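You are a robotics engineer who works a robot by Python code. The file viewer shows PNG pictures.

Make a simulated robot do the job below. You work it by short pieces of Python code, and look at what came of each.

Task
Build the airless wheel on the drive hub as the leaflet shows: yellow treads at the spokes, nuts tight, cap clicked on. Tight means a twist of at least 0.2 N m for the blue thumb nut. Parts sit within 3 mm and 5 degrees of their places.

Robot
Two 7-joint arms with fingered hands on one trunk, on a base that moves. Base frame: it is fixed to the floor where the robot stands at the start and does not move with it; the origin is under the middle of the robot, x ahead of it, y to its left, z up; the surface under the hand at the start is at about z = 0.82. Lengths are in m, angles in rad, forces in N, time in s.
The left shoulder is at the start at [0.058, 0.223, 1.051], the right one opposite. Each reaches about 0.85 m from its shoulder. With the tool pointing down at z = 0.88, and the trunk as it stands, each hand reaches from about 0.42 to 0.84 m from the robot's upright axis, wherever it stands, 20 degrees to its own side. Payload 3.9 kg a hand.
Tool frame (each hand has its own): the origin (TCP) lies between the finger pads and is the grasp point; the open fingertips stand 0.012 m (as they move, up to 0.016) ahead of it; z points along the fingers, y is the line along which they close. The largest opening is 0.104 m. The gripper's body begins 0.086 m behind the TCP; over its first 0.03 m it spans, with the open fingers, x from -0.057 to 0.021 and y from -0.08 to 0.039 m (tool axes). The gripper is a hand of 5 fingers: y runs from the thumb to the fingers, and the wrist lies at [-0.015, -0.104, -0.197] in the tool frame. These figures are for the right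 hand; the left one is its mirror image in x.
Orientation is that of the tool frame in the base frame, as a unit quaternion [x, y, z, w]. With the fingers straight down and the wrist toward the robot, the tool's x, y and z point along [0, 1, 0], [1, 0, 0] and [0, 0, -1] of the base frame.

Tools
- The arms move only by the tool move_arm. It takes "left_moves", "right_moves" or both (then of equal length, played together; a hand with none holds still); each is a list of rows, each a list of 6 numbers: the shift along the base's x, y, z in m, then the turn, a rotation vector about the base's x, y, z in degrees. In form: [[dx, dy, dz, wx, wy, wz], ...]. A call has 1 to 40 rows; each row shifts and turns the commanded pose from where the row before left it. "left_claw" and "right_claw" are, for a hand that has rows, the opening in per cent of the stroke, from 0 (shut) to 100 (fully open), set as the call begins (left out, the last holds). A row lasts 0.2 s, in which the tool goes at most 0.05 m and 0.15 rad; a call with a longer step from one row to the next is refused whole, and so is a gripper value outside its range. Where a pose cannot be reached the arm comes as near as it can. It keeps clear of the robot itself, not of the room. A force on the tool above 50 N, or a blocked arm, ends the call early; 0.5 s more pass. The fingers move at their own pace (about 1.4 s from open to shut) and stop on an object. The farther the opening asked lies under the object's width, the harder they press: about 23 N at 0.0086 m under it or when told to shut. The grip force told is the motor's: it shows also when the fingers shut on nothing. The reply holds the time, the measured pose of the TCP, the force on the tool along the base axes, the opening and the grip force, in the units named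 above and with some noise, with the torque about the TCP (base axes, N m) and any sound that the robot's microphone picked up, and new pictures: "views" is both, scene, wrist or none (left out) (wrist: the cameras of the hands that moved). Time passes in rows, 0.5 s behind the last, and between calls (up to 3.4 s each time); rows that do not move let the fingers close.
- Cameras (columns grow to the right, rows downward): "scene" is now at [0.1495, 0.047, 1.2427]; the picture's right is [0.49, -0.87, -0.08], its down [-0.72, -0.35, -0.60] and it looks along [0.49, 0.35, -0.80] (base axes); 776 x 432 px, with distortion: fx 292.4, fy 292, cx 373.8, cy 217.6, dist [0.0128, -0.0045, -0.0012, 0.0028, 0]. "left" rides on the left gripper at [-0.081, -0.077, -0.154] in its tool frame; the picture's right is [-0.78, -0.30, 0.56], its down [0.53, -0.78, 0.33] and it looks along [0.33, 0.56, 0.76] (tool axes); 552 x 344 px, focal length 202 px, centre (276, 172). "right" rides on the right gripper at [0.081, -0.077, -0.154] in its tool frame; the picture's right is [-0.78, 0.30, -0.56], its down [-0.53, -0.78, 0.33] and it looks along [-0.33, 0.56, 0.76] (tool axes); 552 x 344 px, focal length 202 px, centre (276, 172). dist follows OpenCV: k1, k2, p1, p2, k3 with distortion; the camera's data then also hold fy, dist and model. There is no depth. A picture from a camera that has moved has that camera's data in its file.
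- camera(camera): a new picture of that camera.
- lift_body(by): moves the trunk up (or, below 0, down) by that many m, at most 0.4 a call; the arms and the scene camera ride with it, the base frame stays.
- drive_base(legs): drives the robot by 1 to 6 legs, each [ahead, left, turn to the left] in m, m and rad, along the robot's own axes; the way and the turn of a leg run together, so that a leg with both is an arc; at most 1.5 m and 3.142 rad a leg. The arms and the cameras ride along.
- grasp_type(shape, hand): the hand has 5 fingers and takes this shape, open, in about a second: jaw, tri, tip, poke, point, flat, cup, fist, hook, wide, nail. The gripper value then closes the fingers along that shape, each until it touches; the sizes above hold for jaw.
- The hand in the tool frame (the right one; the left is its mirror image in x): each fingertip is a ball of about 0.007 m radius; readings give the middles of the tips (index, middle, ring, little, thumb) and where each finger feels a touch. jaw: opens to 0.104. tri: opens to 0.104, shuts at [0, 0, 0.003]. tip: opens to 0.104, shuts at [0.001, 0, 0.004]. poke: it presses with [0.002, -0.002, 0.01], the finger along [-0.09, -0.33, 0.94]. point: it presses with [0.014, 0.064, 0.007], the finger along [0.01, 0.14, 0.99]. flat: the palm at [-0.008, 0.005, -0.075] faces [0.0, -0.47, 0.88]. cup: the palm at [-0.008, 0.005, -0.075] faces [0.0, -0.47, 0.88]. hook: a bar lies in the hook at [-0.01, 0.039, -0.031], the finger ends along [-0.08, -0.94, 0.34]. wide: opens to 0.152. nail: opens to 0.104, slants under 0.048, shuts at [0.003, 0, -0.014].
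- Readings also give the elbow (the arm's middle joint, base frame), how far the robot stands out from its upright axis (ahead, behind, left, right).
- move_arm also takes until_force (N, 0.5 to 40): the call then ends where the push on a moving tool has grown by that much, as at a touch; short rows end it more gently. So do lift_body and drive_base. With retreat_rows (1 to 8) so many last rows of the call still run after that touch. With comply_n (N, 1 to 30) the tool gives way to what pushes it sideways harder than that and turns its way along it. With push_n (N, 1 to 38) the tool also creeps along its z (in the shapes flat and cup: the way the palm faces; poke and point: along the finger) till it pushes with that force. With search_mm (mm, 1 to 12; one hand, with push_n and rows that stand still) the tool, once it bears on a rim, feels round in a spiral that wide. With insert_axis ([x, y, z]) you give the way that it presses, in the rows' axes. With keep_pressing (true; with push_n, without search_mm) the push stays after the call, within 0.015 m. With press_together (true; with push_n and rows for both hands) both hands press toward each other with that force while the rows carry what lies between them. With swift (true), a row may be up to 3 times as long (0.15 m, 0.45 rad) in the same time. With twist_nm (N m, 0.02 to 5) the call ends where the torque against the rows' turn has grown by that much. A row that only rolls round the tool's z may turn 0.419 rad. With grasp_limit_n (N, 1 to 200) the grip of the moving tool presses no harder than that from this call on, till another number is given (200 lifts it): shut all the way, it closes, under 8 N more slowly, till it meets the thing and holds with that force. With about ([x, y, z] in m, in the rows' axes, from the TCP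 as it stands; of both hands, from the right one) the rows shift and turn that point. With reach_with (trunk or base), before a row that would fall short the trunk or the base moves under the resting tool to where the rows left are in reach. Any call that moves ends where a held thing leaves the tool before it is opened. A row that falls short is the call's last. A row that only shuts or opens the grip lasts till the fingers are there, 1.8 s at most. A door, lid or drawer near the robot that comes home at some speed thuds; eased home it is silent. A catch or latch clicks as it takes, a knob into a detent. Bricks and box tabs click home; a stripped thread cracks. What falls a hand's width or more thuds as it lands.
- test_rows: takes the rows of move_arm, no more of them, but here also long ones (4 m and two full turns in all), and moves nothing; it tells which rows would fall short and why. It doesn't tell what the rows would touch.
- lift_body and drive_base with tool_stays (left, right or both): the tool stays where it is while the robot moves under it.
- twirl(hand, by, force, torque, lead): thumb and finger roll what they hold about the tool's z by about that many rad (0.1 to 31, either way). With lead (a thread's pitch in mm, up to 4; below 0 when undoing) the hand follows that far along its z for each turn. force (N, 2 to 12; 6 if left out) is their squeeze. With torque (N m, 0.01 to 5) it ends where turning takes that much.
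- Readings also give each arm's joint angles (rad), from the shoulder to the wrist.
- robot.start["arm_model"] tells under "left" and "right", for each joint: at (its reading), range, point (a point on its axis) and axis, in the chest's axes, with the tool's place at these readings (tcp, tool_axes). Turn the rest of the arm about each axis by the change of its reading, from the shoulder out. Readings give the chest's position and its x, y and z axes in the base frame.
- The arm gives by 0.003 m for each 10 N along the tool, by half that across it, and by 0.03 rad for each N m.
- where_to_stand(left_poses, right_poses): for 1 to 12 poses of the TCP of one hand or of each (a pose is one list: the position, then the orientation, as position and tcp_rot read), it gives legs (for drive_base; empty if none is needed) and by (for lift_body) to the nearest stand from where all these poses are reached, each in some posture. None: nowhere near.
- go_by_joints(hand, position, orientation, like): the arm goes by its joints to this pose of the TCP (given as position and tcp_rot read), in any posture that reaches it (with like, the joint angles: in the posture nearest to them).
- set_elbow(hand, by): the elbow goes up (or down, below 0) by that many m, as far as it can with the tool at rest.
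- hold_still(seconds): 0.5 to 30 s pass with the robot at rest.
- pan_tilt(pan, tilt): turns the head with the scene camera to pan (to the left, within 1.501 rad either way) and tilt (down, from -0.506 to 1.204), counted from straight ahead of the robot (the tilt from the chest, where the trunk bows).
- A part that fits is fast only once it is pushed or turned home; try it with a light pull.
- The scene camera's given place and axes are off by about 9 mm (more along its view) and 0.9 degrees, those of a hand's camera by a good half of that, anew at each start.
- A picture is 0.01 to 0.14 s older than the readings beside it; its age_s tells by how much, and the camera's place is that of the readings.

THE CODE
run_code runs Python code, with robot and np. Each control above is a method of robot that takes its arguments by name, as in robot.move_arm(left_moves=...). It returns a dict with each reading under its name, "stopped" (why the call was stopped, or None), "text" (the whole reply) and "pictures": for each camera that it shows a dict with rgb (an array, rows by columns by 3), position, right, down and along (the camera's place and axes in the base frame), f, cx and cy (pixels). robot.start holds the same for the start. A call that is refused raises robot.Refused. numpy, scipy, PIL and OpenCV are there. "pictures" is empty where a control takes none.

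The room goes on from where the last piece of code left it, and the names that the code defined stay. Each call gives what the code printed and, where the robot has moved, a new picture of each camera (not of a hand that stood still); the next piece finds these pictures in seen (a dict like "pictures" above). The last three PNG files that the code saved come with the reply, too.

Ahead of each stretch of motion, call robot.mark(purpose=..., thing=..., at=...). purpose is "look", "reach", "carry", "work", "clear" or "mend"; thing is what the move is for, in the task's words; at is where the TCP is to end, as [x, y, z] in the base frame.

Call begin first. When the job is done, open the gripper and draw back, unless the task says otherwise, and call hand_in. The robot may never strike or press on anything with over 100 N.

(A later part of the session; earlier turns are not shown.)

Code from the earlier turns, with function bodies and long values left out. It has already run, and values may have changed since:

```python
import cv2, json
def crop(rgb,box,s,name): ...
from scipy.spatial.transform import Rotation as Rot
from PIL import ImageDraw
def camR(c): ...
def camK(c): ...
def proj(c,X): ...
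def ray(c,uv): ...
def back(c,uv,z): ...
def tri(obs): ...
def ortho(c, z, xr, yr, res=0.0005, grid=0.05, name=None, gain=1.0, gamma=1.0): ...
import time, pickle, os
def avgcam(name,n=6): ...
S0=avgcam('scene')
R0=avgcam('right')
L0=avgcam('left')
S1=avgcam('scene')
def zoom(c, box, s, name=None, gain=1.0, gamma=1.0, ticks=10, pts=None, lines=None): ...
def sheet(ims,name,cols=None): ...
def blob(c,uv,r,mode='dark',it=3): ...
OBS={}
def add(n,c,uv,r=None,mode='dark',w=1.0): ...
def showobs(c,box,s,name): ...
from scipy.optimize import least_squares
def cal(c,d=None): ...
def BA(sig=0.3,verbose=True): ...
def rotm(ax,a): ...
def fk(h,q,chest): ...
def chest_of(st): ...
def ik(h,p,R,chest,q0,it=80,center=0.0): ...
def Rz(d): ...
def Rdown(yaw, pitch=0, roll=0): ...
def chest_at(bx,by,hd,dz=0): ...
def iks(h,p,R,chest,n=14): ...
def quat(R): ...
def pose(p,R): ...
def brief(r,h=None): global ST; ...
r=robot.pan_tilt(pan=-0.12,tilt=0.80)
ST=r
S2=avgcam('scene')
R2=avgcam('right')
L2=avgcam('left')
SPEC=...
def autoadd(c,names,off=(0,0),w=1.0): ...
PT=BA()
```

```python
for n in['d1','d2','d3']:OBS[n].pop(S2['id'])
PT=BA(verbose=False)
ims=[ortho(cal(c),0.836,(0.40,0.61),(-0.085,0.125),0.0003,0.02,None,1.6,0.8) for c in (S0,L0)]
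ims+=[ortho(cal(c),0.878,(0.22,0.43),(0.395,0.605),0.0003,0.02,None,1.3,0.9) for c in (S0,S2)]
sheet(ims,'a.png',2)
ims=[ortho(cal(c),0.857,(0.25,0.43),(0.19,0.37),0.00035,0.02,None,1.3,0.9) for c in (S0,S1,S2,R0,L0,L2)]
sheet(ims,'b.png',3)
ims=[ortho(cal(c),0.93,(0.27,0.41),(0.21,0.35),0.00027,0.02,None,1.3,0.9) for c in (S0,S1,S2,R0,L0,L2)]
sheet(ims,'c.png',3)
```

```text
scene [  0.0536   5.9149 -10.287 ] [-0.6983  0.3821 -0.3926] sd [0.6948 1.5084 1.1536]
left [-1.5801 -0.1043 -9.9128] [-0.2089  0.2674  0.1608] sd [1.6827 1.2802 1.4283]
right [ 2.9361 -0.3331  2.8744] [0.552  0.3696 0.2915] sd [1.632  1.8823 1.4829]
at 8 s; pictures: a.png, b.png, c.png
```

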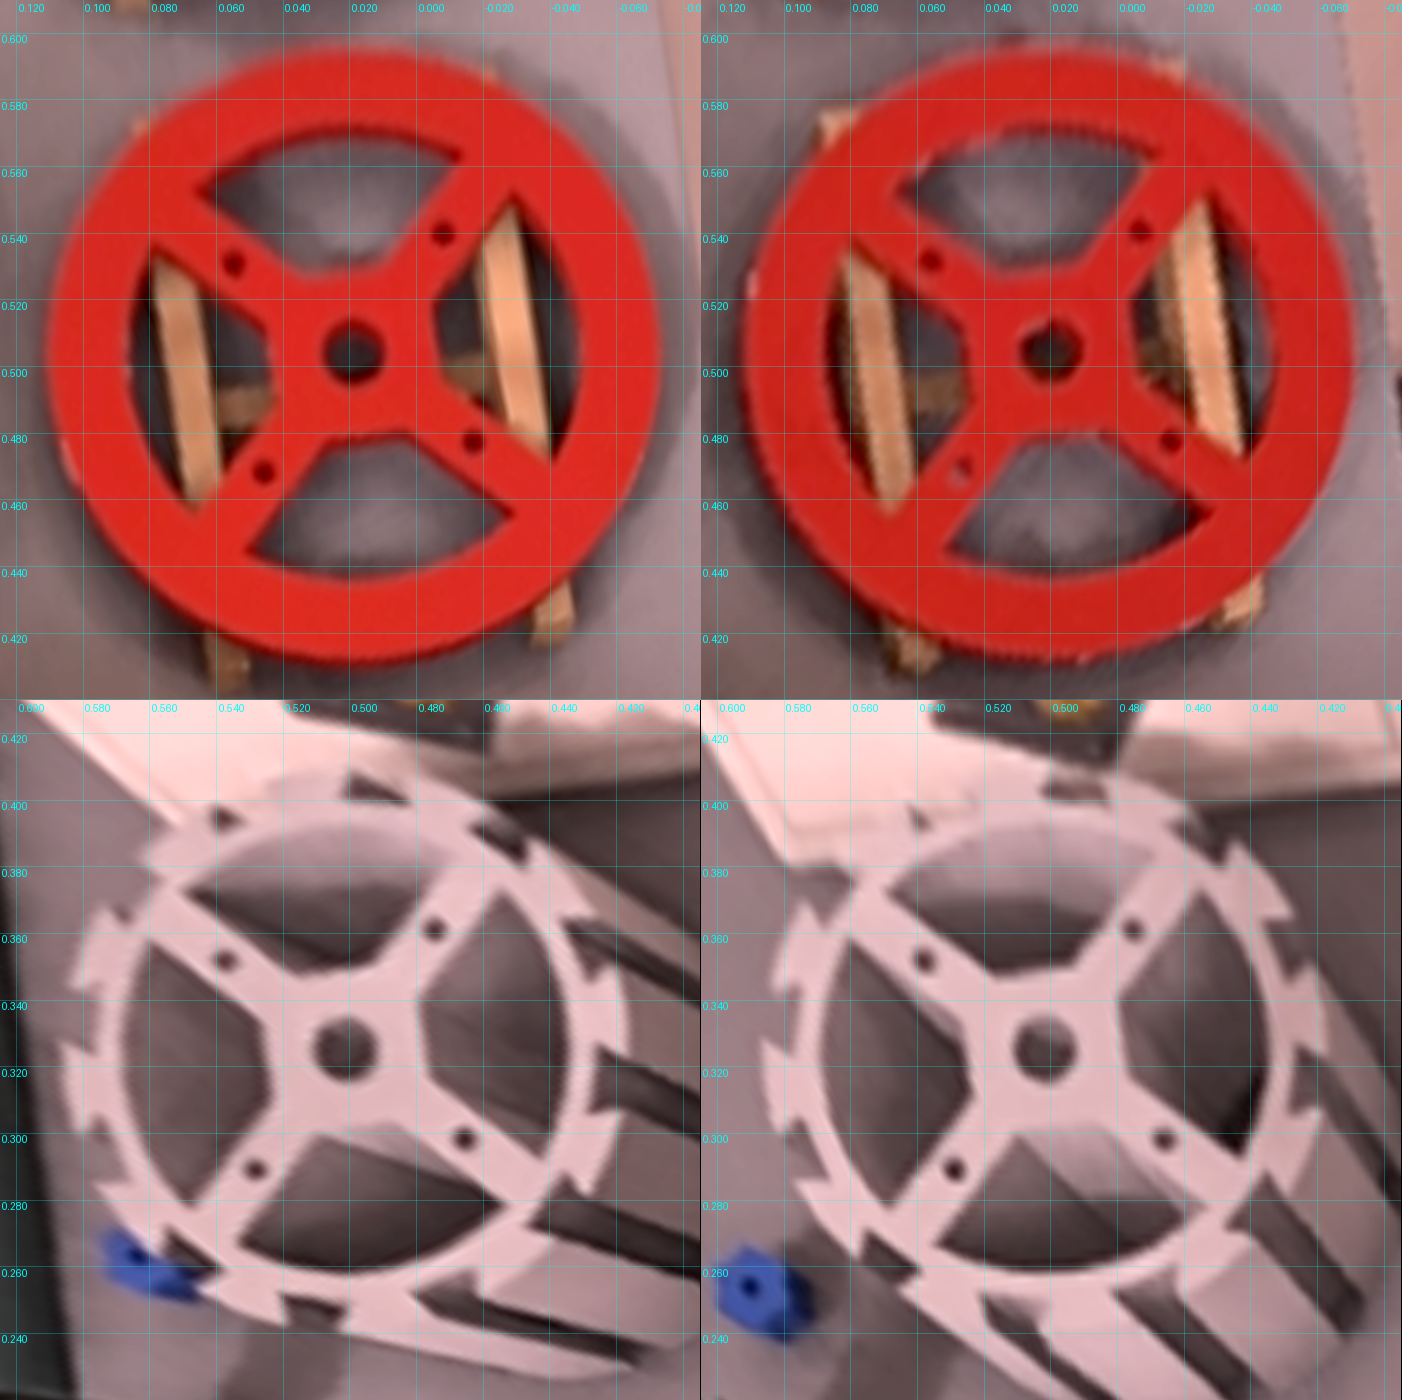

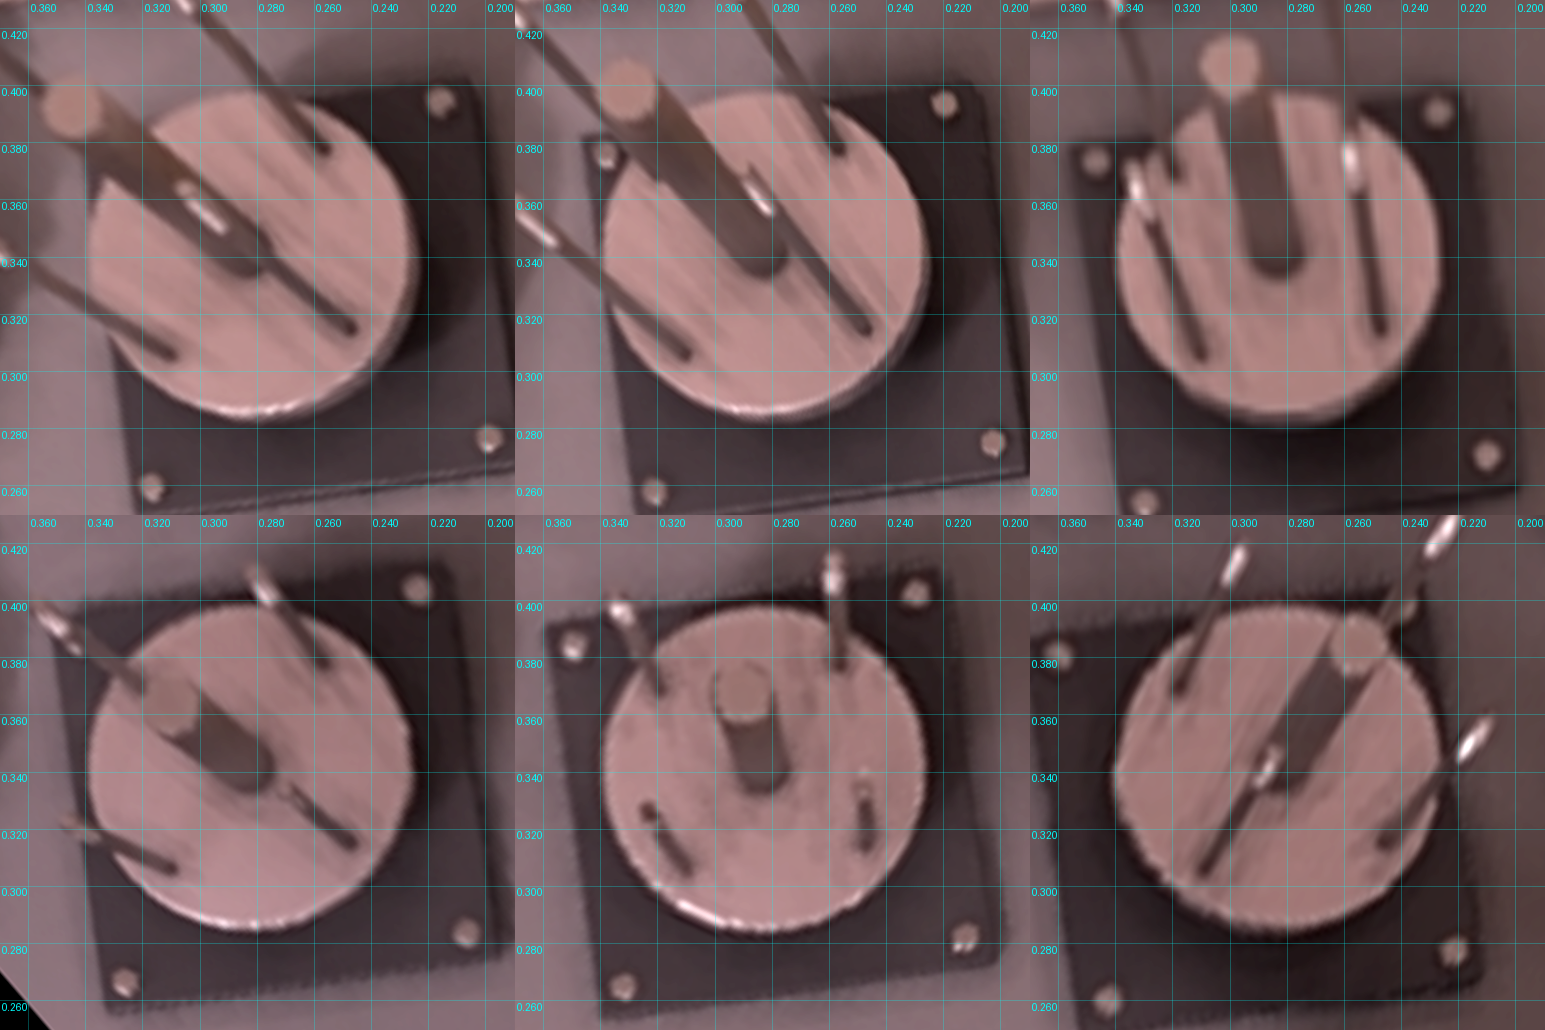

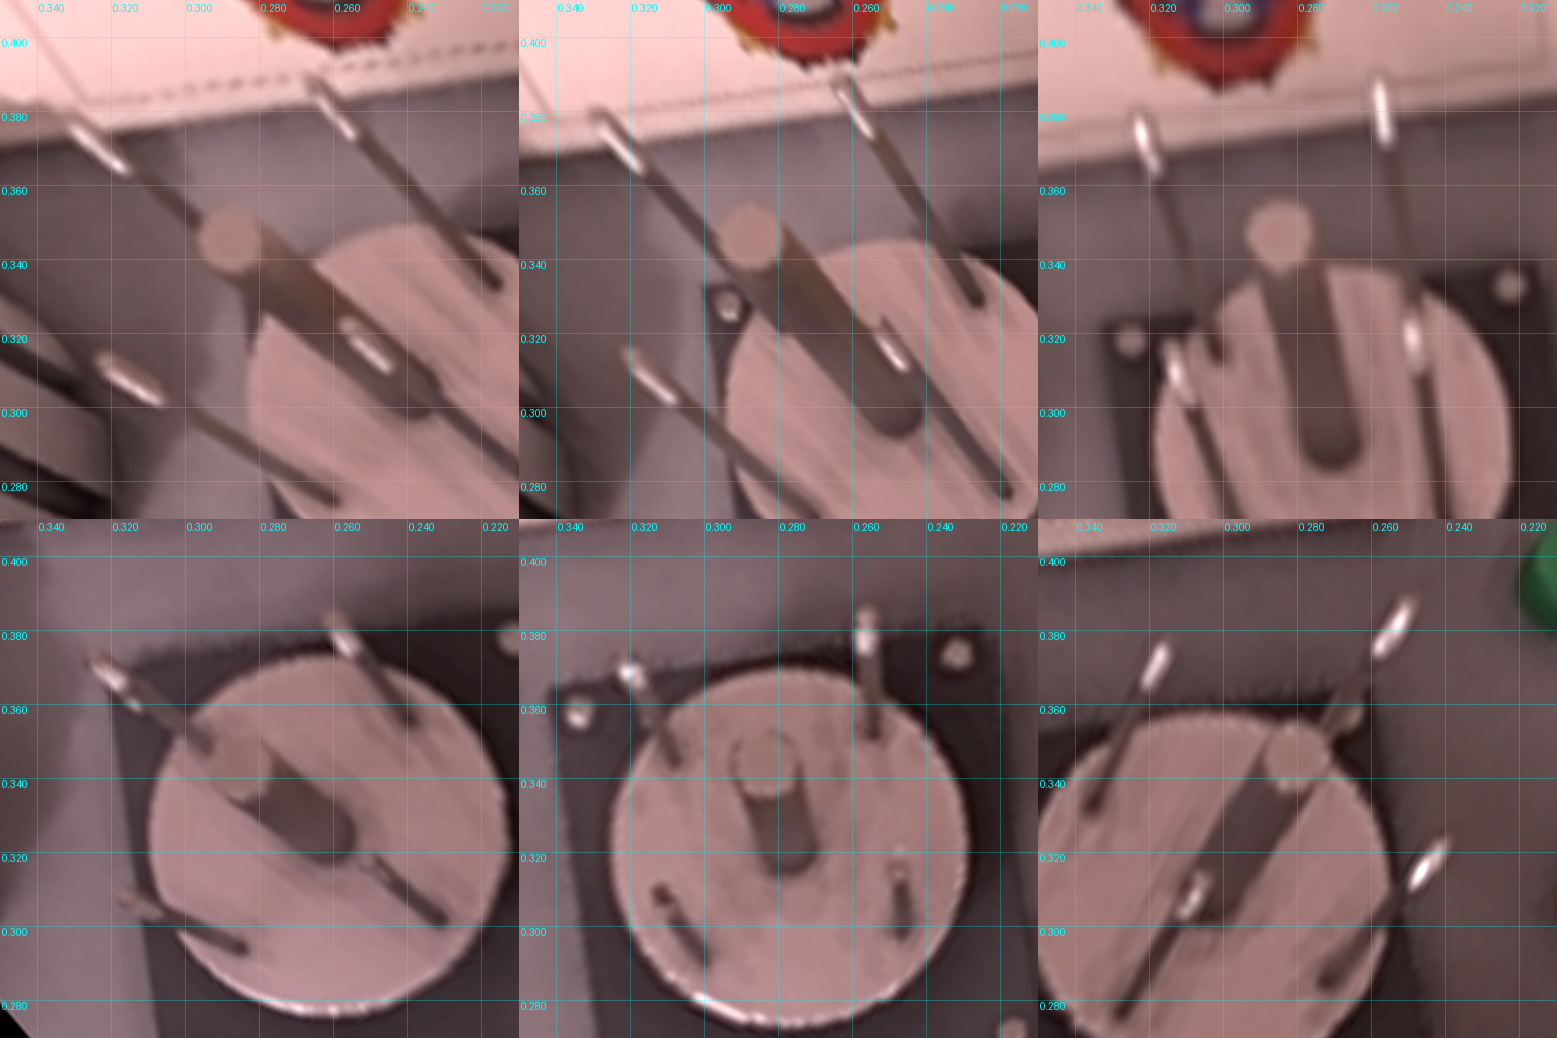

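```python
DIM=dict(dR=0.092,dri=0.068,da=0.0245,db=0.0095,dh=0.009,ds=0.0034,dt=0.004,rs=0.045,
 cR=0.085,cri=0.0675,ca=0.023,cb=0.0095,ch=0.009,cs=0.0034,ct=0.058,cf=0.075,cm=0.0065,cw=0.010,
 fR=0.057,shR=0.008,shH=0.080,stR=0.0025,stH=0.086,
 tH=0.058,tw=0.020,tp0=-0.0045,tp1=0.0045,td=-0.014,tdn=0.006,tdw=0.009,tl=0.015,tlb=0.008,tlt=0.004,
 nR=0.014,nr=0.011,nH=0.014,nh=0.003,kR=0.016,kH=0.014)
def circ(r,n,c=(0,0),rev=False):
    a=np.arange(n)*2*np.pi/n; a=-a if rev else a; r=r*(1+(np.pi/n)**2/3)
    return np.c_[c[0]+r*np.cos(a),c[1]+r*np.sin(a)]
def r2(d): a=np.radians(d);return np.array([[np.cos(a),-np.sin(a)],[np.sin(a),np.cos(a)]])
def window(a,b,ri):
    y=a-b*np.sqrt(2); th=np.pi/4-np.arcsin(b/ri); t=np.linspace(th,-th,13)
    return np.vstack([[a,-y],[a,y],np.c_[ri*np.cos(t),ri*np.sin(t)]])
# each shape: list of prisms (rings, z0, z1); object x axis runs through a window; origin at the top face's middle
def sh_disc(D):
    rings=[circ(D['dR'],72),circ(D['dh'],20,rev=True)]
    for k in range(4):
        rings+= [window(D['da'],D['db'],D['dri'])@r2(90*k).T, circ(D['ds'],10,r2(45+90*k)@[D['rs'],0],True)]
    return [(rings,-D['dt'],0)]
def sh_core(D):
    o=[];th=np.arcsin(D['cm']/D['cR']);t=np.linspace(th,np.pi/6-th,5)
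    unit=np.vstack([[D['cf'],-D['cw']],[D['cf'],D['cw']],np.c_[D['cR']*np.cos(t),D['cR']*np.sin(t)]])
    rings=[np.vstack([unit@r2(15+30*k).T for k in range(12)]),circ(D['ch'],20,rev=True)]
    for k in range(4):
        rings+= [window(D['ca'],D['cb'],D['cri'])@r2(90*k).T, circ(D['cs'],10,r2(45+90*k)@[D['rs'],0],True)]
    return [(rings,-D['ct'],0)]
def sh_hub(D):
    return [([circ(D['fR'],60)],-0.006,0),([circ(D['shR'],24)],0,D['shH'])]+[([circ(D['stR'],16,r2(45+90*k)@[D['rs'],0])],0,D['stH']) for k in range(4)]
def sh_tread(D):
    # x points outward (to the lug)
    h=np.array([[D['tl'],D['tlt']],[D['tp1'],D['tlb']],[D['tp1'],D['tw']],[D['tp0'],D['tw']],[D['tp0'],D['tdn']],[D['td'],D['tdw']]])
    return [([np.vstack([h,(h*[1,-1])[::-1]])],-D['tH'],0)]
def sh_nut(D):
    a=np.arange(24)*np.pi/12;r=np.array([D['nR'],D['nR'],D['nr'],D['nr']]*6);a=a-np.pi/24
    return [([np.c_[r*np.cos(a),r*np.sin(a)],circ(D['nh'],10,rev=True)],-D['nH'],0)]
def sh_cap(D): return [([circ(D['kR'],32)],-D['kH'],0)]
SH=dict(disc=sh_disc,core=sh_core,hub=sh_hub,tread=sh_tread,nut=sh_nut,cap=sh_cap)
def verts(kind,D):
    V=[]
    for rings,z0,z1 in SH[kind](D):
        for g in rings: V+= [np.c_[g,np.full(len(g),z1)],np.c_[g,np.full(len(g),z0)]]
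    return np.vstack(V)
def edges(kind,D,camloc):
    E=[];o=0
    for ip,(rings,z0,z1) in enumerate(SH[kind](D)):
        for g in rings:
            n=len(g);i=np.arange(n);j=(i+1)%n
            d=g[j]-g;nr=np.c_[d[:,1],-d[:,0]];nr/=np.linalg.norm(nr,axis=1,keepdims=True)+1e-12
            front=((camloc[:2]-g)*nr).sum(1)>0
            for k in range(n):
                if camloc[2]>z1 or front[k]:E.append((o+k,o+j[k],0,ip))
                if front[k] or camloc[2]<z0:E.append((o+n+k,o+n+j[k],1,ip))
                if (front[k]!=front[k-1]) or (front[k] and nr[k]@nr[k-1]<0.75):E.append((o+k,o+n+k,2 if front[k]!=front[k-1] else 3,ip))
            o+=2*n
    return np.array(E)
_MK={}
def masks(kind,D):
    key=(kind,tuple(np.round(list(D.values()),4)))
    if key not in _MK:
        out=[]
        for rings,z0,z1 in SH[kind](D):
            m=np.zeros((1000,1000),np.uint8);cv2.fillPoly(m,[np.round((g/0.0002+500)*16).astype(np.int32) for g in rings],1,shift=4)
            out.append((cv2.erode(m,np.ones((5,5),np.uint8)),z0,z1))
        if len(_MK)>40:_MK.clear()
        _MK[key]=out
    return _MK[key]
def oT(o):
    p=o['p'];return np.array(p[:3]),Rot.from_rotvec([p[4],p[5],0]).as_matrix()@Rz(np.degrees(p[3]))
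def occluded(X,C,o,D):
    t,R=oT(o);x=(X-t)@R;c=(C-t)@R;occ=np.zeros(len(X),bool);d=c-x
    for m,z0,z1 in masks(o['kind'],D):
        dz=np.where(np.abs(d[:,2])<1e-6,1e-6,d[:,2])
        a=np.clip((z0+2e-4-x[:,2])/dz,0,1);b=np.clip((z1-2e-4-x[:,2])/dz,0,1);lo=np.minimum(a,b);hi=np.maximum(a,b)
        ok=hi-lo>1e-5
        if not ok.any():continue
        s=lo[ok,None]+(hi-lo)[ok,None]*np.linspace(0,1,50 if z1-z0>0.02 else 8)
        q=x[ok,None,:2]+d[ok,None,:2]*s[...,None];ij=np.clip(np.round(q/0.0002+500).astype(int),0,999)
        occ[np.where(ok)[0]]|=m[ij[...,1],ij[...,0]].any(1)
    return occ
def samples(c,o,others=(),D=None,step=2.0,types=(0,1,2,3)):
    D=D or DIM;cc=cal(c);t,R=oT(o);V=verts(o['kind'],D);E=edges(o['kind'],D,(cc['position']-t)@R)
    E=E[np.isin(E[:,2],types)]
    W=V@R.T+t;U=proj(cc,W);L=np.linalg.norm(U[E[:,0]]-U[E[:,1]],axis=1)
    n=np.clip(np.round(L/step),1,60).astype(int);idx=np.repeat(np.arange(len(E)),n);fr=np.concatenate([(np.arange(k)+.5)/k for k in n])
    e=E[idx];X=W[e[:,0]]*(1-fr[:,None])+W[e[:,1]]*fr[:,None];u=proj(cc,X)
    tg=U[e[:,1]]-U[e[:,0]];tg/=np.linalg.norm(tg,axis=1,keepdims=True)+1e-9;nr=np.c_[tg[:,1],-tg[:,0]]
    H,Wd=c['rgb'].shape[:2]
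    ok=(u[:,0]>3)&(u[:,0]<Wd-4)&(u[:,1]>3)&(u[:,1]<H-4)&((X-cc['position'])@cc['along']>0.03)
    ok&=~((L[idx]>5)&(np.minimum(fr,1-fr)*L[idx]<0.9)&(e[:,2]>=2))
    for oo in [o]+[x for x in others if x is not o]:
        if ok.any(): ok[ok]&=~occluded(X[ok],cc['position'],oo,D)
    if 'mask' in c and ok.any():
        ok[ok]&=~c['mask'][np.round(u[ok,1]).astype(int),np.round(u[ok,0]).astype(int)]
    w=np.minimum(1,L[idx]/n[idx]/step)
    return dict(e=e[ok],fr=fr[ok],u=u[ok],n=nr[ok],w=w[ok])
def measure(c,s,rng_,thr=2.0):
    if 'lin' not in c: c['lin']=c.get('rgbf',c['rgb']).astype(np.float32)
    if len(s['u'])==0: s['m']=s['u'];s['g']=s['w'];s['off']=s['w'];return s
    o=np.arange(-rng_-0.75,rng_+0.751,0.25);tg=np.c_[-s['n'][:,1],s['n'][:,0]]
    pr=0
    for tt in(-0.6,0,0.6):
        q=s['u'][:,None,:]+o[None,:,None]*s['n'][:,None,:]+tt*tg[:,None,:]
        pr=pr+cv2.remap(c['lin'],q[...,0].astype(np.float32),q[...,1].astype(np.float32),cv2.INTER_CUBIC)/3
    g=np.linalg.norm(pr[:,4:]-pr[:,:-4],axis=2);oo=o[2:-2]
    pk=(g[:,1:-1]>=g[:,:-2])&(g[:,1:-1]>g[:,2:])
    sc=np.where(pk,np.sqrt(g[:,1:-1])*np.exp(-0.5*(oo[1:-1]/(0.7*rng_))**2),0);k=sc.argmax(1)+1;i=np.arange(len(k))
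    a,b,d=g[i,k-1],g[i,k],g[i,k+1];off=oo[k]+0.25*np.clip(0.5*(a-d)/(a-2*b+d-1e-9),-1,1)
    good=(sc.max(1)>0)&(b>thr)
    s['off']=off;s['m']=s['u']+off[:,None]*s['n'];s['g']=np.where(good,np.sqrt(s['w'])*np.minimum(1,b/15),0)
    return s
def resid(cc,o,V,s,p=None):
    t,R=oT(o if p is None else {'p':p});X=V[s['e'][:,0]]*(1-s['fr'][:,None])+V[s['e'][:,1]]*s['fr'][:,None]
    return ((proj(cc,X@R.T+t)-s['m'])*s['n']).sum(1)*s['g']
def fit(items,free=(0,1,3),dims=(),others=(),ranges=(3,2,1.2,1.2),types=(0,1,2,3),quiet=False,prior=None):
    # items: list of (object, [cams])
    free=list(free);dims=list(dims)
    p00=[o['p'].copy() for o,_ in items]
    for rg in ranges:
        M=[[(cal(c),measure(c,samples(c,o,others,types=types),rg)) for c in cs] for o,cs in items]
        def f(x):
            D=dict(DIM);D.update(zip(dims,x[len(x)-len(dims):]));r=[];Vs={}
            for k,(o,cs) in enumerate(items):
                p=o['p'].copy();p[free]=x[k*len(free):(k+1)*len(free)]
                if o['kind'] not in Vs:Vs[o['kind']]=verts(o['kind'],D)
                r+=[resid(cc,o,Vs[o['kind']],s,p) for cc,s in M[k]]
                if prior is not None:r.append(0.3*(p-p00[k])[free]/np.array(prior)[free])
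            r.append((x[len(x)-len(dims):]-[DIM[d] for d in dims])/0.005)
            return np.concatenate(r)
        x0=np.r_[np.concatenate([o['p'][free] for o,_ in items]),[DIM[d] for d in dims]]
        s=least_squares(f,x0,loss='cauchy',f_scale=max(0.25,rg/4),x_scale='jac',max_nfev=15)
        for k,(o,cs) in enumerate(items):o['p'][free]=s.x[k*len(free):(k+1)*len(free)]
        DIM.update(zip(dims,s.x[len(s.x)-len(dims):]))
    if not quiet:
        for k,(o,cs) in enumerate(items):
            V=verts(o['kind'],DIM)
            print(o.get('name'),np.round(o['p'][:3],4),np.round(np.degrees(o['p'][3:]),2),'res',[(int((s_['g']>0.3).sum()),round(float(np.median(np.abs(resid(cc,o,V,s_)[s_['g']>0.3]))),2)) for cc,s_ in M[k] if (s_['g']>0.3).any()])
        if dims:print({d:round(DIM[d]*1000,2) for d in dims})
def view(c,objs,others=(),size=500,pad=8,gain=1.5,gamma=0.75,box=None,draw=True):
    cc=cal(c);U=np.vstack([proj(cc,verts(o['kind'],DIM)@oT(o)[1].T+oT(o)[0]) for o in objs])
    if box is None:
        m=(U.min(0)+U.max(0))/2;h=min((U.max(0)-U.min(0)).max()/2+pad,280);box=(m[0]-h,m[1]-h,m[0]+h,m[1]+h)
    pts=np.vstack([samples(c,o,list(others)+list(objs),step=1.5)['u'] for o in objs]) if draw else None
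    s=size/(box[2]-box[0]);I=zoom(c,box,s,None,gain,gamma,20);d=ImageDraw.Draw(I)
    if draw:
        for p in pts: u,v=(p[0]-box[0])*s,(p[1]-box[1])*s;d.rectangle([u-.5,v-.5,u+.5,v+.5],fill=(0,255,0))
    return I
def obj(name,kind,x,y,z,yaw): 
    o=dict(name=name,kind=kind,p=np.array([x,y,z,np.radians(yaw),0,0]));O[name]=o;return o
O={}
obj('hub','hub',0.341,0.283,0.857,8);obj('D1','disc',0.505,0.019,0.836,8.3);obj('D2','disc',0.717,0.050,0.836,8.3);obj('core','core',0.325,0.502,0.878,8)
t0=time.time()
fit([(O['hub'],[S0,S1,S2,R0,L0,R2,L2])],(0,1,2,3),['fR','shR','shH','stR'],types=(0,2))
fit([(O['D1'],[S0,S2,R0,L0,L2]),(O['D2'],[S0,S2,R0,L0])],(0,1,2,3),['dR','dri','da','db','dh','dt'])
fit([(O['core'],[S0,S1,S2,R2,L2])],(0,1,2,3),['cR','cri','ca','cb','ch','cs','cf','cm','cw','ct'])
print(time.time()-t0)
sheet([view(c,[O[n]]) for n,c in(('hub',S1),('hub',S2),('hub',R0),('D1',S0),('D1',L0),('D2',S0),('core',S0),('core',S2),('core',R2))],'a.png',3)
```

```text
hub [0.3414 0.2832 0.857 ] [8.2 0.  0. ] res [(324, 0.14), (361, 0.15), (262, 0.13), (267, 0.22), (203, 0.18), (190, 0.22), (223, 0.26)]
{'fR': np.float64(56.21), 'shR': np.float64(9.18), 'shH': np.float64(79.76), 'stR': np.float64(2.72)}
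D1 [0.5058 0.019  0.8343] [8.24 0.   0.  ] res [(653, 0.12), (431, 0.13), (376, 0.24), (514, 0.17), (456, 0.23)]
D2 [0.7186 0.0498 0.8343] [8.2 0.  0. ] res [(479, 0.12), (328, 0.17), (336, 0.24), (391, 0.27)]
{'dR': np.float64(92.11), 'dri': np.float64(68.41), 'da': np.float64(25.24), 'db': np.float64(9.4), 'dh': np.float64(9.3), 'dt': np.float64(-0.16)}
core [0.3253 0.5019 0.8779] [8.22 0.   0.  ] res [(729, 0.12), (667, 0.15), (730, 0.11), (563, 0.2), (488, 0.16)]
{'cR': np.float64(84.7), 'cri': np.float64(67.35), 'ca': np.float64(23.62), 'cb': np.float64(8.31), 'ch': np.float64(9.39), 'cs': np.float64(3.08), 'cf': np.float64(74.52), 'cm': np.float64(7.17), 'cw': np.float64(11.24), 'ct': np.float64(59.45)}
4.34646463394165
at 8 s; pictures: a.png
```

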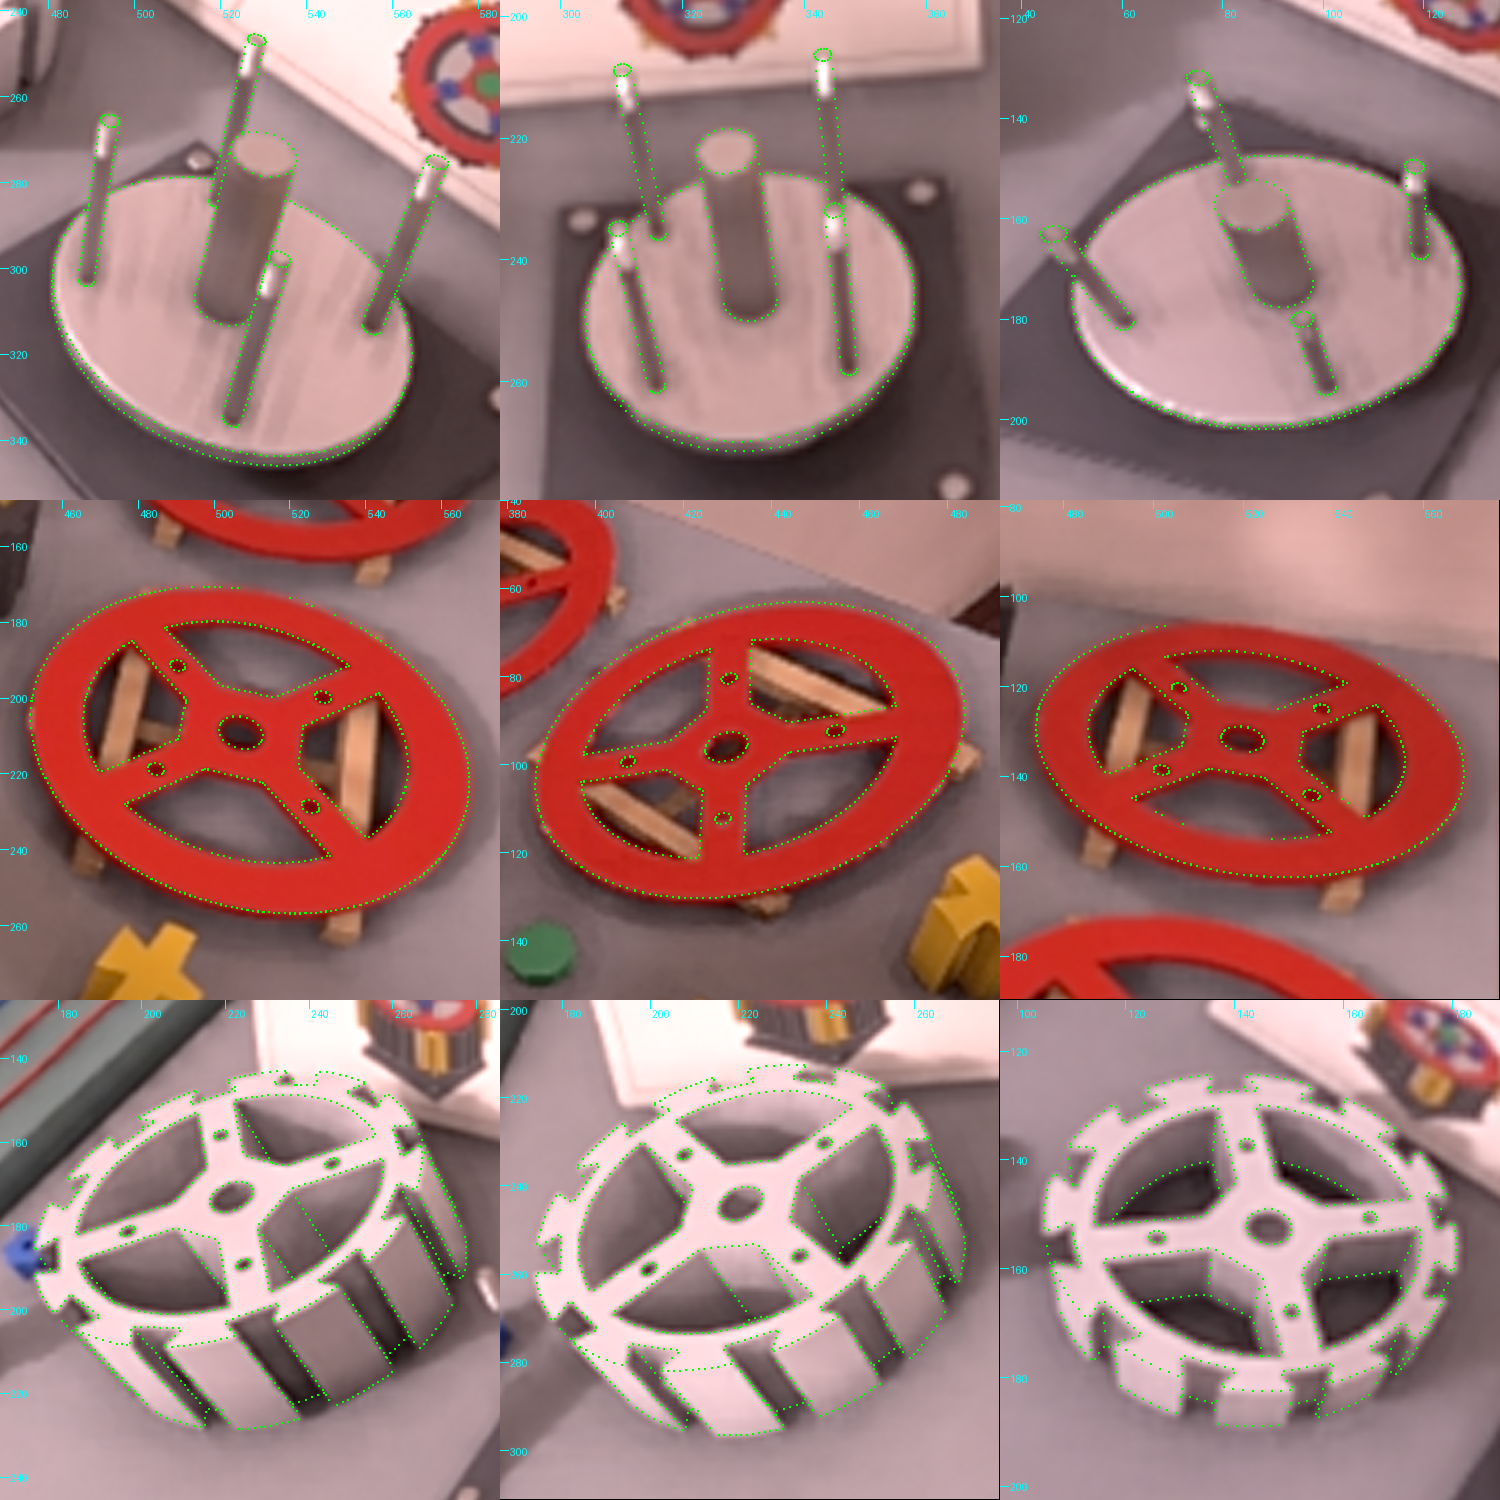

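```python
DIM.update(dt=0.004,ct=0.060,shR=0.009,stR=0.0025,da=0.0245,db=0.009,dR=0.092,dri=0.0685)
for n in('D1','D2'):O[n]['p'][2]=0.836
ZT=0.877
c=cal(S0)
ini={'Y1':(403,231),'Y2':(484,272),'Y3':(445,124),'B1':(398,297),'B2':(549,350),'B3':(443.5,150),'B4':(462,99),'B5':(432,82),'B6':(130,197)}
for n,uv in ini.items():print(n,back(c,uv,ZT))
ims=[]
for n,uv in ini.items():
    p=back(c,uv,ZT)
    for cc in ((S0,L0) if n not in('B5','B2') else (S0,R0)):
        ims.append(ortho(cal(cc),ZT,(p[0]-0.04,p[0]+0.04),(p[1]-0.04,p[1]+0.04),0.0003,0.02,None,3.5 if n[0]=='B' else 1.5,0.7))
sheet(ims,'a.png',6)
```

```text
Y1 [0.3609 0.1452 0.877 ]
Y2 [0.3501 0.0201 0.877 ]
Y3 [0.6264 0.1829 0.877 ]
B1 [0.2654 0.1059 0.877 ]
B2 [ 0.2894 -0.0714  0.877 ]
B3 [0.5541 0.1574 0.877 ]
B4 [0.7199 0.1817 0.877 ]
B5 [0.7584 0.2662 0.877 ]
B6 [0.2072 0.6126 0.877 ]
at 8 s; pictures: a.png
```

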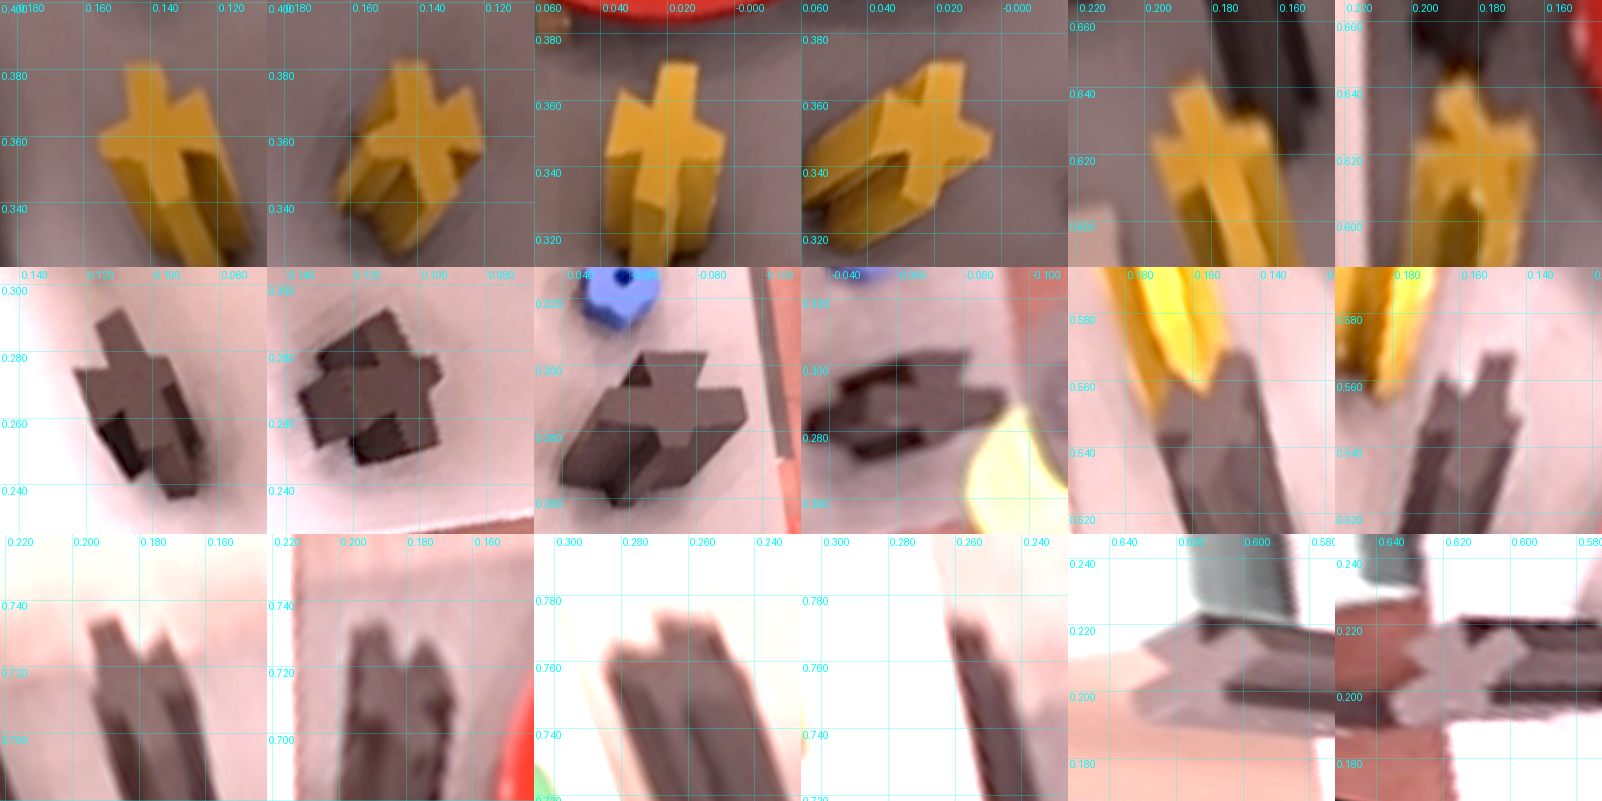

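```python
DIM.update(tw=0.021,tp0=-0.005,tp1=0.005,td=-0.0155,tdn=0.006,tdw=0.0105,tl=0.012,tlb=0.006,tlt=0.004,yl=0.017,ylb=0.007,ylt=0.004,tH=0.059,twi=0.020)
def _tr(D,l,lb,lt):
    h=np.array([[l,lt],[D['tp1'],lb],[D['tp1'],D['tw']],[D['tp0'],D['twi']],[D['tp0'],D['tdn']],[D['td'],D['tdw']]])
    return [([np.vstack([h,(h*[1,-1])[::-1]])],-D['tH'],0)]
SH['tread']=lambda D:_tr(D,D['tl'],D['tlb'],D['tlt']);SH['ytread']=lambda D:_tr(D,D['yl'],D['ylb'],D['ylt'])
for n,x,y,a in [('Y1',0.3605,0.138,103),('Y2',0.350,0.0195,-98),('Y3',0.623,0.1805,105),('B1',0.271,0.1045,-70),('B2',0.2885,-0.0735,180),('B3',0.548,0.152,-100),('B4',0.714,0.183,110),('B5',0.757,0.265,185),('B6',0.205,0.616,-140)]:
    obj(n,'ytread' if n[0]=='Y' else 'tread',x,y,ZT,a)
TR=[O[n] for n in O if n[0] in 'YB']
VW={'Y1':[S0,S1,S2,L0,R0,L2],'Y2':[S0,S2,L0,R0],'Y3':[S0,S1,S2,L0,R0],'B1':[S0,S2,L0,R0],'B2':[S0,S2],'B3':[S0,S1,S2,L0,R0,L2],'B4':[S0,S2,L0,R0],'B5':[S0,S1],'B6':[S0,S1,S2,L0,R2,L2]}
for n in VW: fit([(O[n],VW[n])],(0,1,3),others=TR,ranges=(2,1.5,1.2))
fit([(O[n],VW[n]) for n in('Y1','Y2','B1','B2')],(0,1,2,3),['tw','twi','tp1','td','tdn','tdw','tl','tlb','tlt','yl','ylb','ylt','tH'],others=TR,ranges=(1.5,1.2,1,1))
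sheet([view(c,[O[n]],TR,size=260,gain=3 if n[0]=='B' else 1.5) for n in VW for c in (VW[n][0],VW[n][-1])],'a.png',6)
```

```text
Y1 [0.3615 0.1379 0.877 ] [103.75   0.     0.  ] res [(121, 0.26), (148, 0.27), (93, 0.22), (84, 0.26), (68, 0.22), (101, 0.34)]
Y2 [0.35  0.021 0.877] [-102.54    0.      0.  ] res [(121, 0.33), (95, 0.25), (105, 0.23), (65, 0.31)]
Y3 [0.6221 0.18   0.877 ] [110.48   0.     0.  ] res [(86, 0.38), (131, 0.43), (68, 0.3), (64, 0.33), (68, 0.35)]
B1 [0.2711 0.1062 0.877 ] [-70.38   0.     0.  ] res [(101, 0.28), (81, 0.17), (81, 0.21), (64, 0.21)]
B2 [ 0.2882 -0.0733  0.877 ] [179.04   0.     0.  ] res [(135, 0.31), (92, 0.21)]
B3 [0.549  0.1538 0.877 ] [-109.23    0.      0.  ] res [(94, 0.12), (161, 0.21), (76, 0.18), (71, 0.2), (59, 0.23), (79, 0.21)]
B4 [0.7152 0.1826 0.877 ] [115.9   0.    0. ] res [(102, 0.2), (65, 0.16), (69, 0.23), (60, 0.21)]
B5 [0.7573 0.2635 0.877 ] [171.08   0.     0.  ] res [(87, 0.13), (123, 0.18)]
B6 [0.2051 0.6144 0.877 ] [-149.3    0.     0. ] res [(145, 0.23), (99, 0.22), (107, 0.27), (84, 0.33), (90, 0.31), (54, 0.28)]
Y1 [0.3612 0.1378 0.8776] [103.94   0.     0.  ] res [(121, 0.19), (159, 0.15), (91, 0.19), (85, 0.15), (68, 0.17), (107, 0.22)]
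Y2 [0.3501 0.0211 0.8772] [-102.39    0.      0.  ] res [(123, 0.13), (96, 0.22), (107, 0.15), (65, 0.31)]
B1 [0.271  0.1063 0.8774] [-70.12   0.     0.  ] res [(102, 0.12), (85, 0.16), (87, 0.13), (64, 0.23)]
B2 [ 0.289  -0.0738  0.8756] [179.89   0.     0.  ] res [(139, 0.16), (93, 0.2)]
{'tw': np.float64(22.02), 'twi': np.float64(20.45), 'tp1': np.float64(5.48), 'td': np.float64(-15.77), 'tdn': np.float64(6.23), 'tdw': np.float64(10.4), 'tl': np.float64(12.74), 'tlb': np.float64(6.53), 'tlt': np.float64(3.47), 'yl': np.float64(18.04), 'ylb': np.float64(6.53), 'ylt': np.float64(3.25), 'tH': np.float64(58.97)}
at 8 s; pictures: a.png
```

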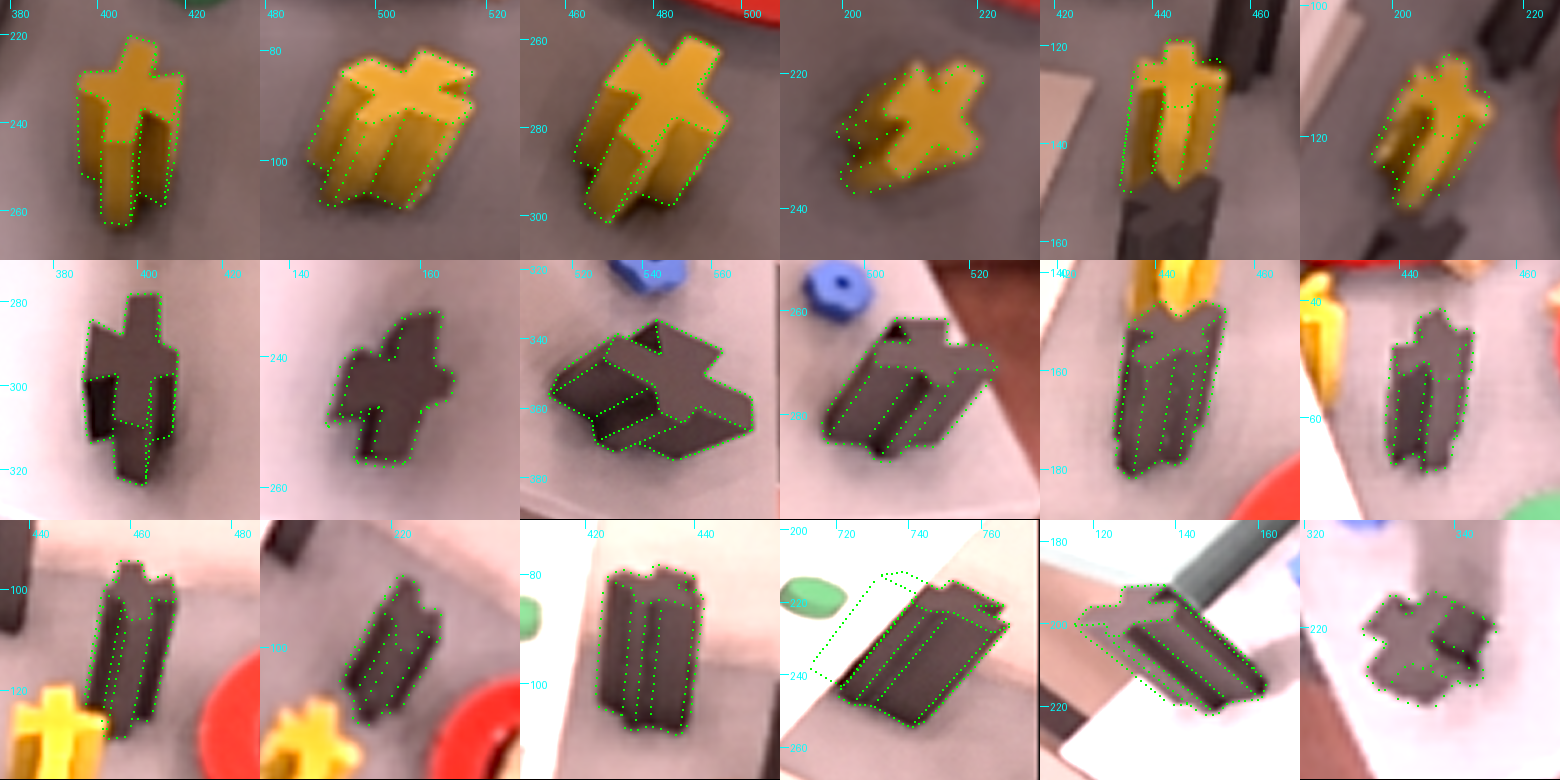

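```python
for n in('Y1','Y2','B1','B2'):O[n]['p'][2]=0.8772
robot.mark(purpose='reach',thing='first red disc',at=[0.506,0.019,0.836])
r=robot.grasp_type(shape='tri',hand='right');brief(r,'right');print(np.array(r['right_fingertips']))
R3=avgcam('right');S3=avgcam('scene')
def toolpose(c):
    # noise-free tool pose from the hand camera's data
    m=MOUNT[c['name']];Rt=camR(c).T@m[1];return c['position']-Rt@m[0],Rt
MOUNT={}
for h,c in(('right',R0),('left',L0)):
    Rt=Rot.from_quat(robot.start[h+'_tcp_rot']).as_matrix();print(h,Rt.T@(c['position']-robot.start[h+'_position']),camR(c)@Rt)
for h,c in(('right',R3),('left',L2)):
    Rt=Rot.from_quat(r[h+'_tcp_rot']).as_matrix();print(h,Rt.T@(c['position']-r[h+'_position']),camR(c)@Rt)
zoom(R3,(150,90,552,344),4,'a.png',2,0.7,20)
```

```text
t 8.5 stopped None base [-0.102, 0.1912, 0.135] chest [-0.1193, 0.1889, 1.1601]
right p [0.1826, 0.2872, 1.3086] F [0.3, 0.8, -0.5] M [-0.01, 0.04, -0.01] w 0.1021 gf 0.0 q [2.409, 0.094, -1.166, 1.602, -1.403, 1.981, -1.571]
[[ 0.0076  0.058   0.003 ]
 [-0.009   0.0592  0.0038]
 [-0.0256 -0.0067 -0.0503]
 [-0.0371 -0.0102 -0.0551]
 [-0.0001 -0.0589  0.002 ]]
right [ 0.0801 -0.0766 -0.1548] [[-0.7773  0.2948 -0.5558]
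 [-0.5334 -0.7772  0.3338]
 [-0.3336  0.5559  0.7614]]
left [-0.082  -0.0764 -0.1547] [[-0.7751 -0.2971  0.5576]
 [ 0.5362 -0.7761  0.3319]
 [ 0.3341  0.5563  0.7609]]
right [ 0.0802 -0.0777 -0.1536] [[-0.7756  0.2974 -0.5568]
 [-0.5361 -0.7761  0.3321]
 [-0.3333  0.5561  0.7614]]
left [-0.082  -0.0754 -0.1555] [[-0.7751 -0.2984  0.5569]
 [ 0.5373 -0.775   0.3326]
 [ 0.3323  0.557   0.7611]]
at 9 s; pictures: scene, a.png
```

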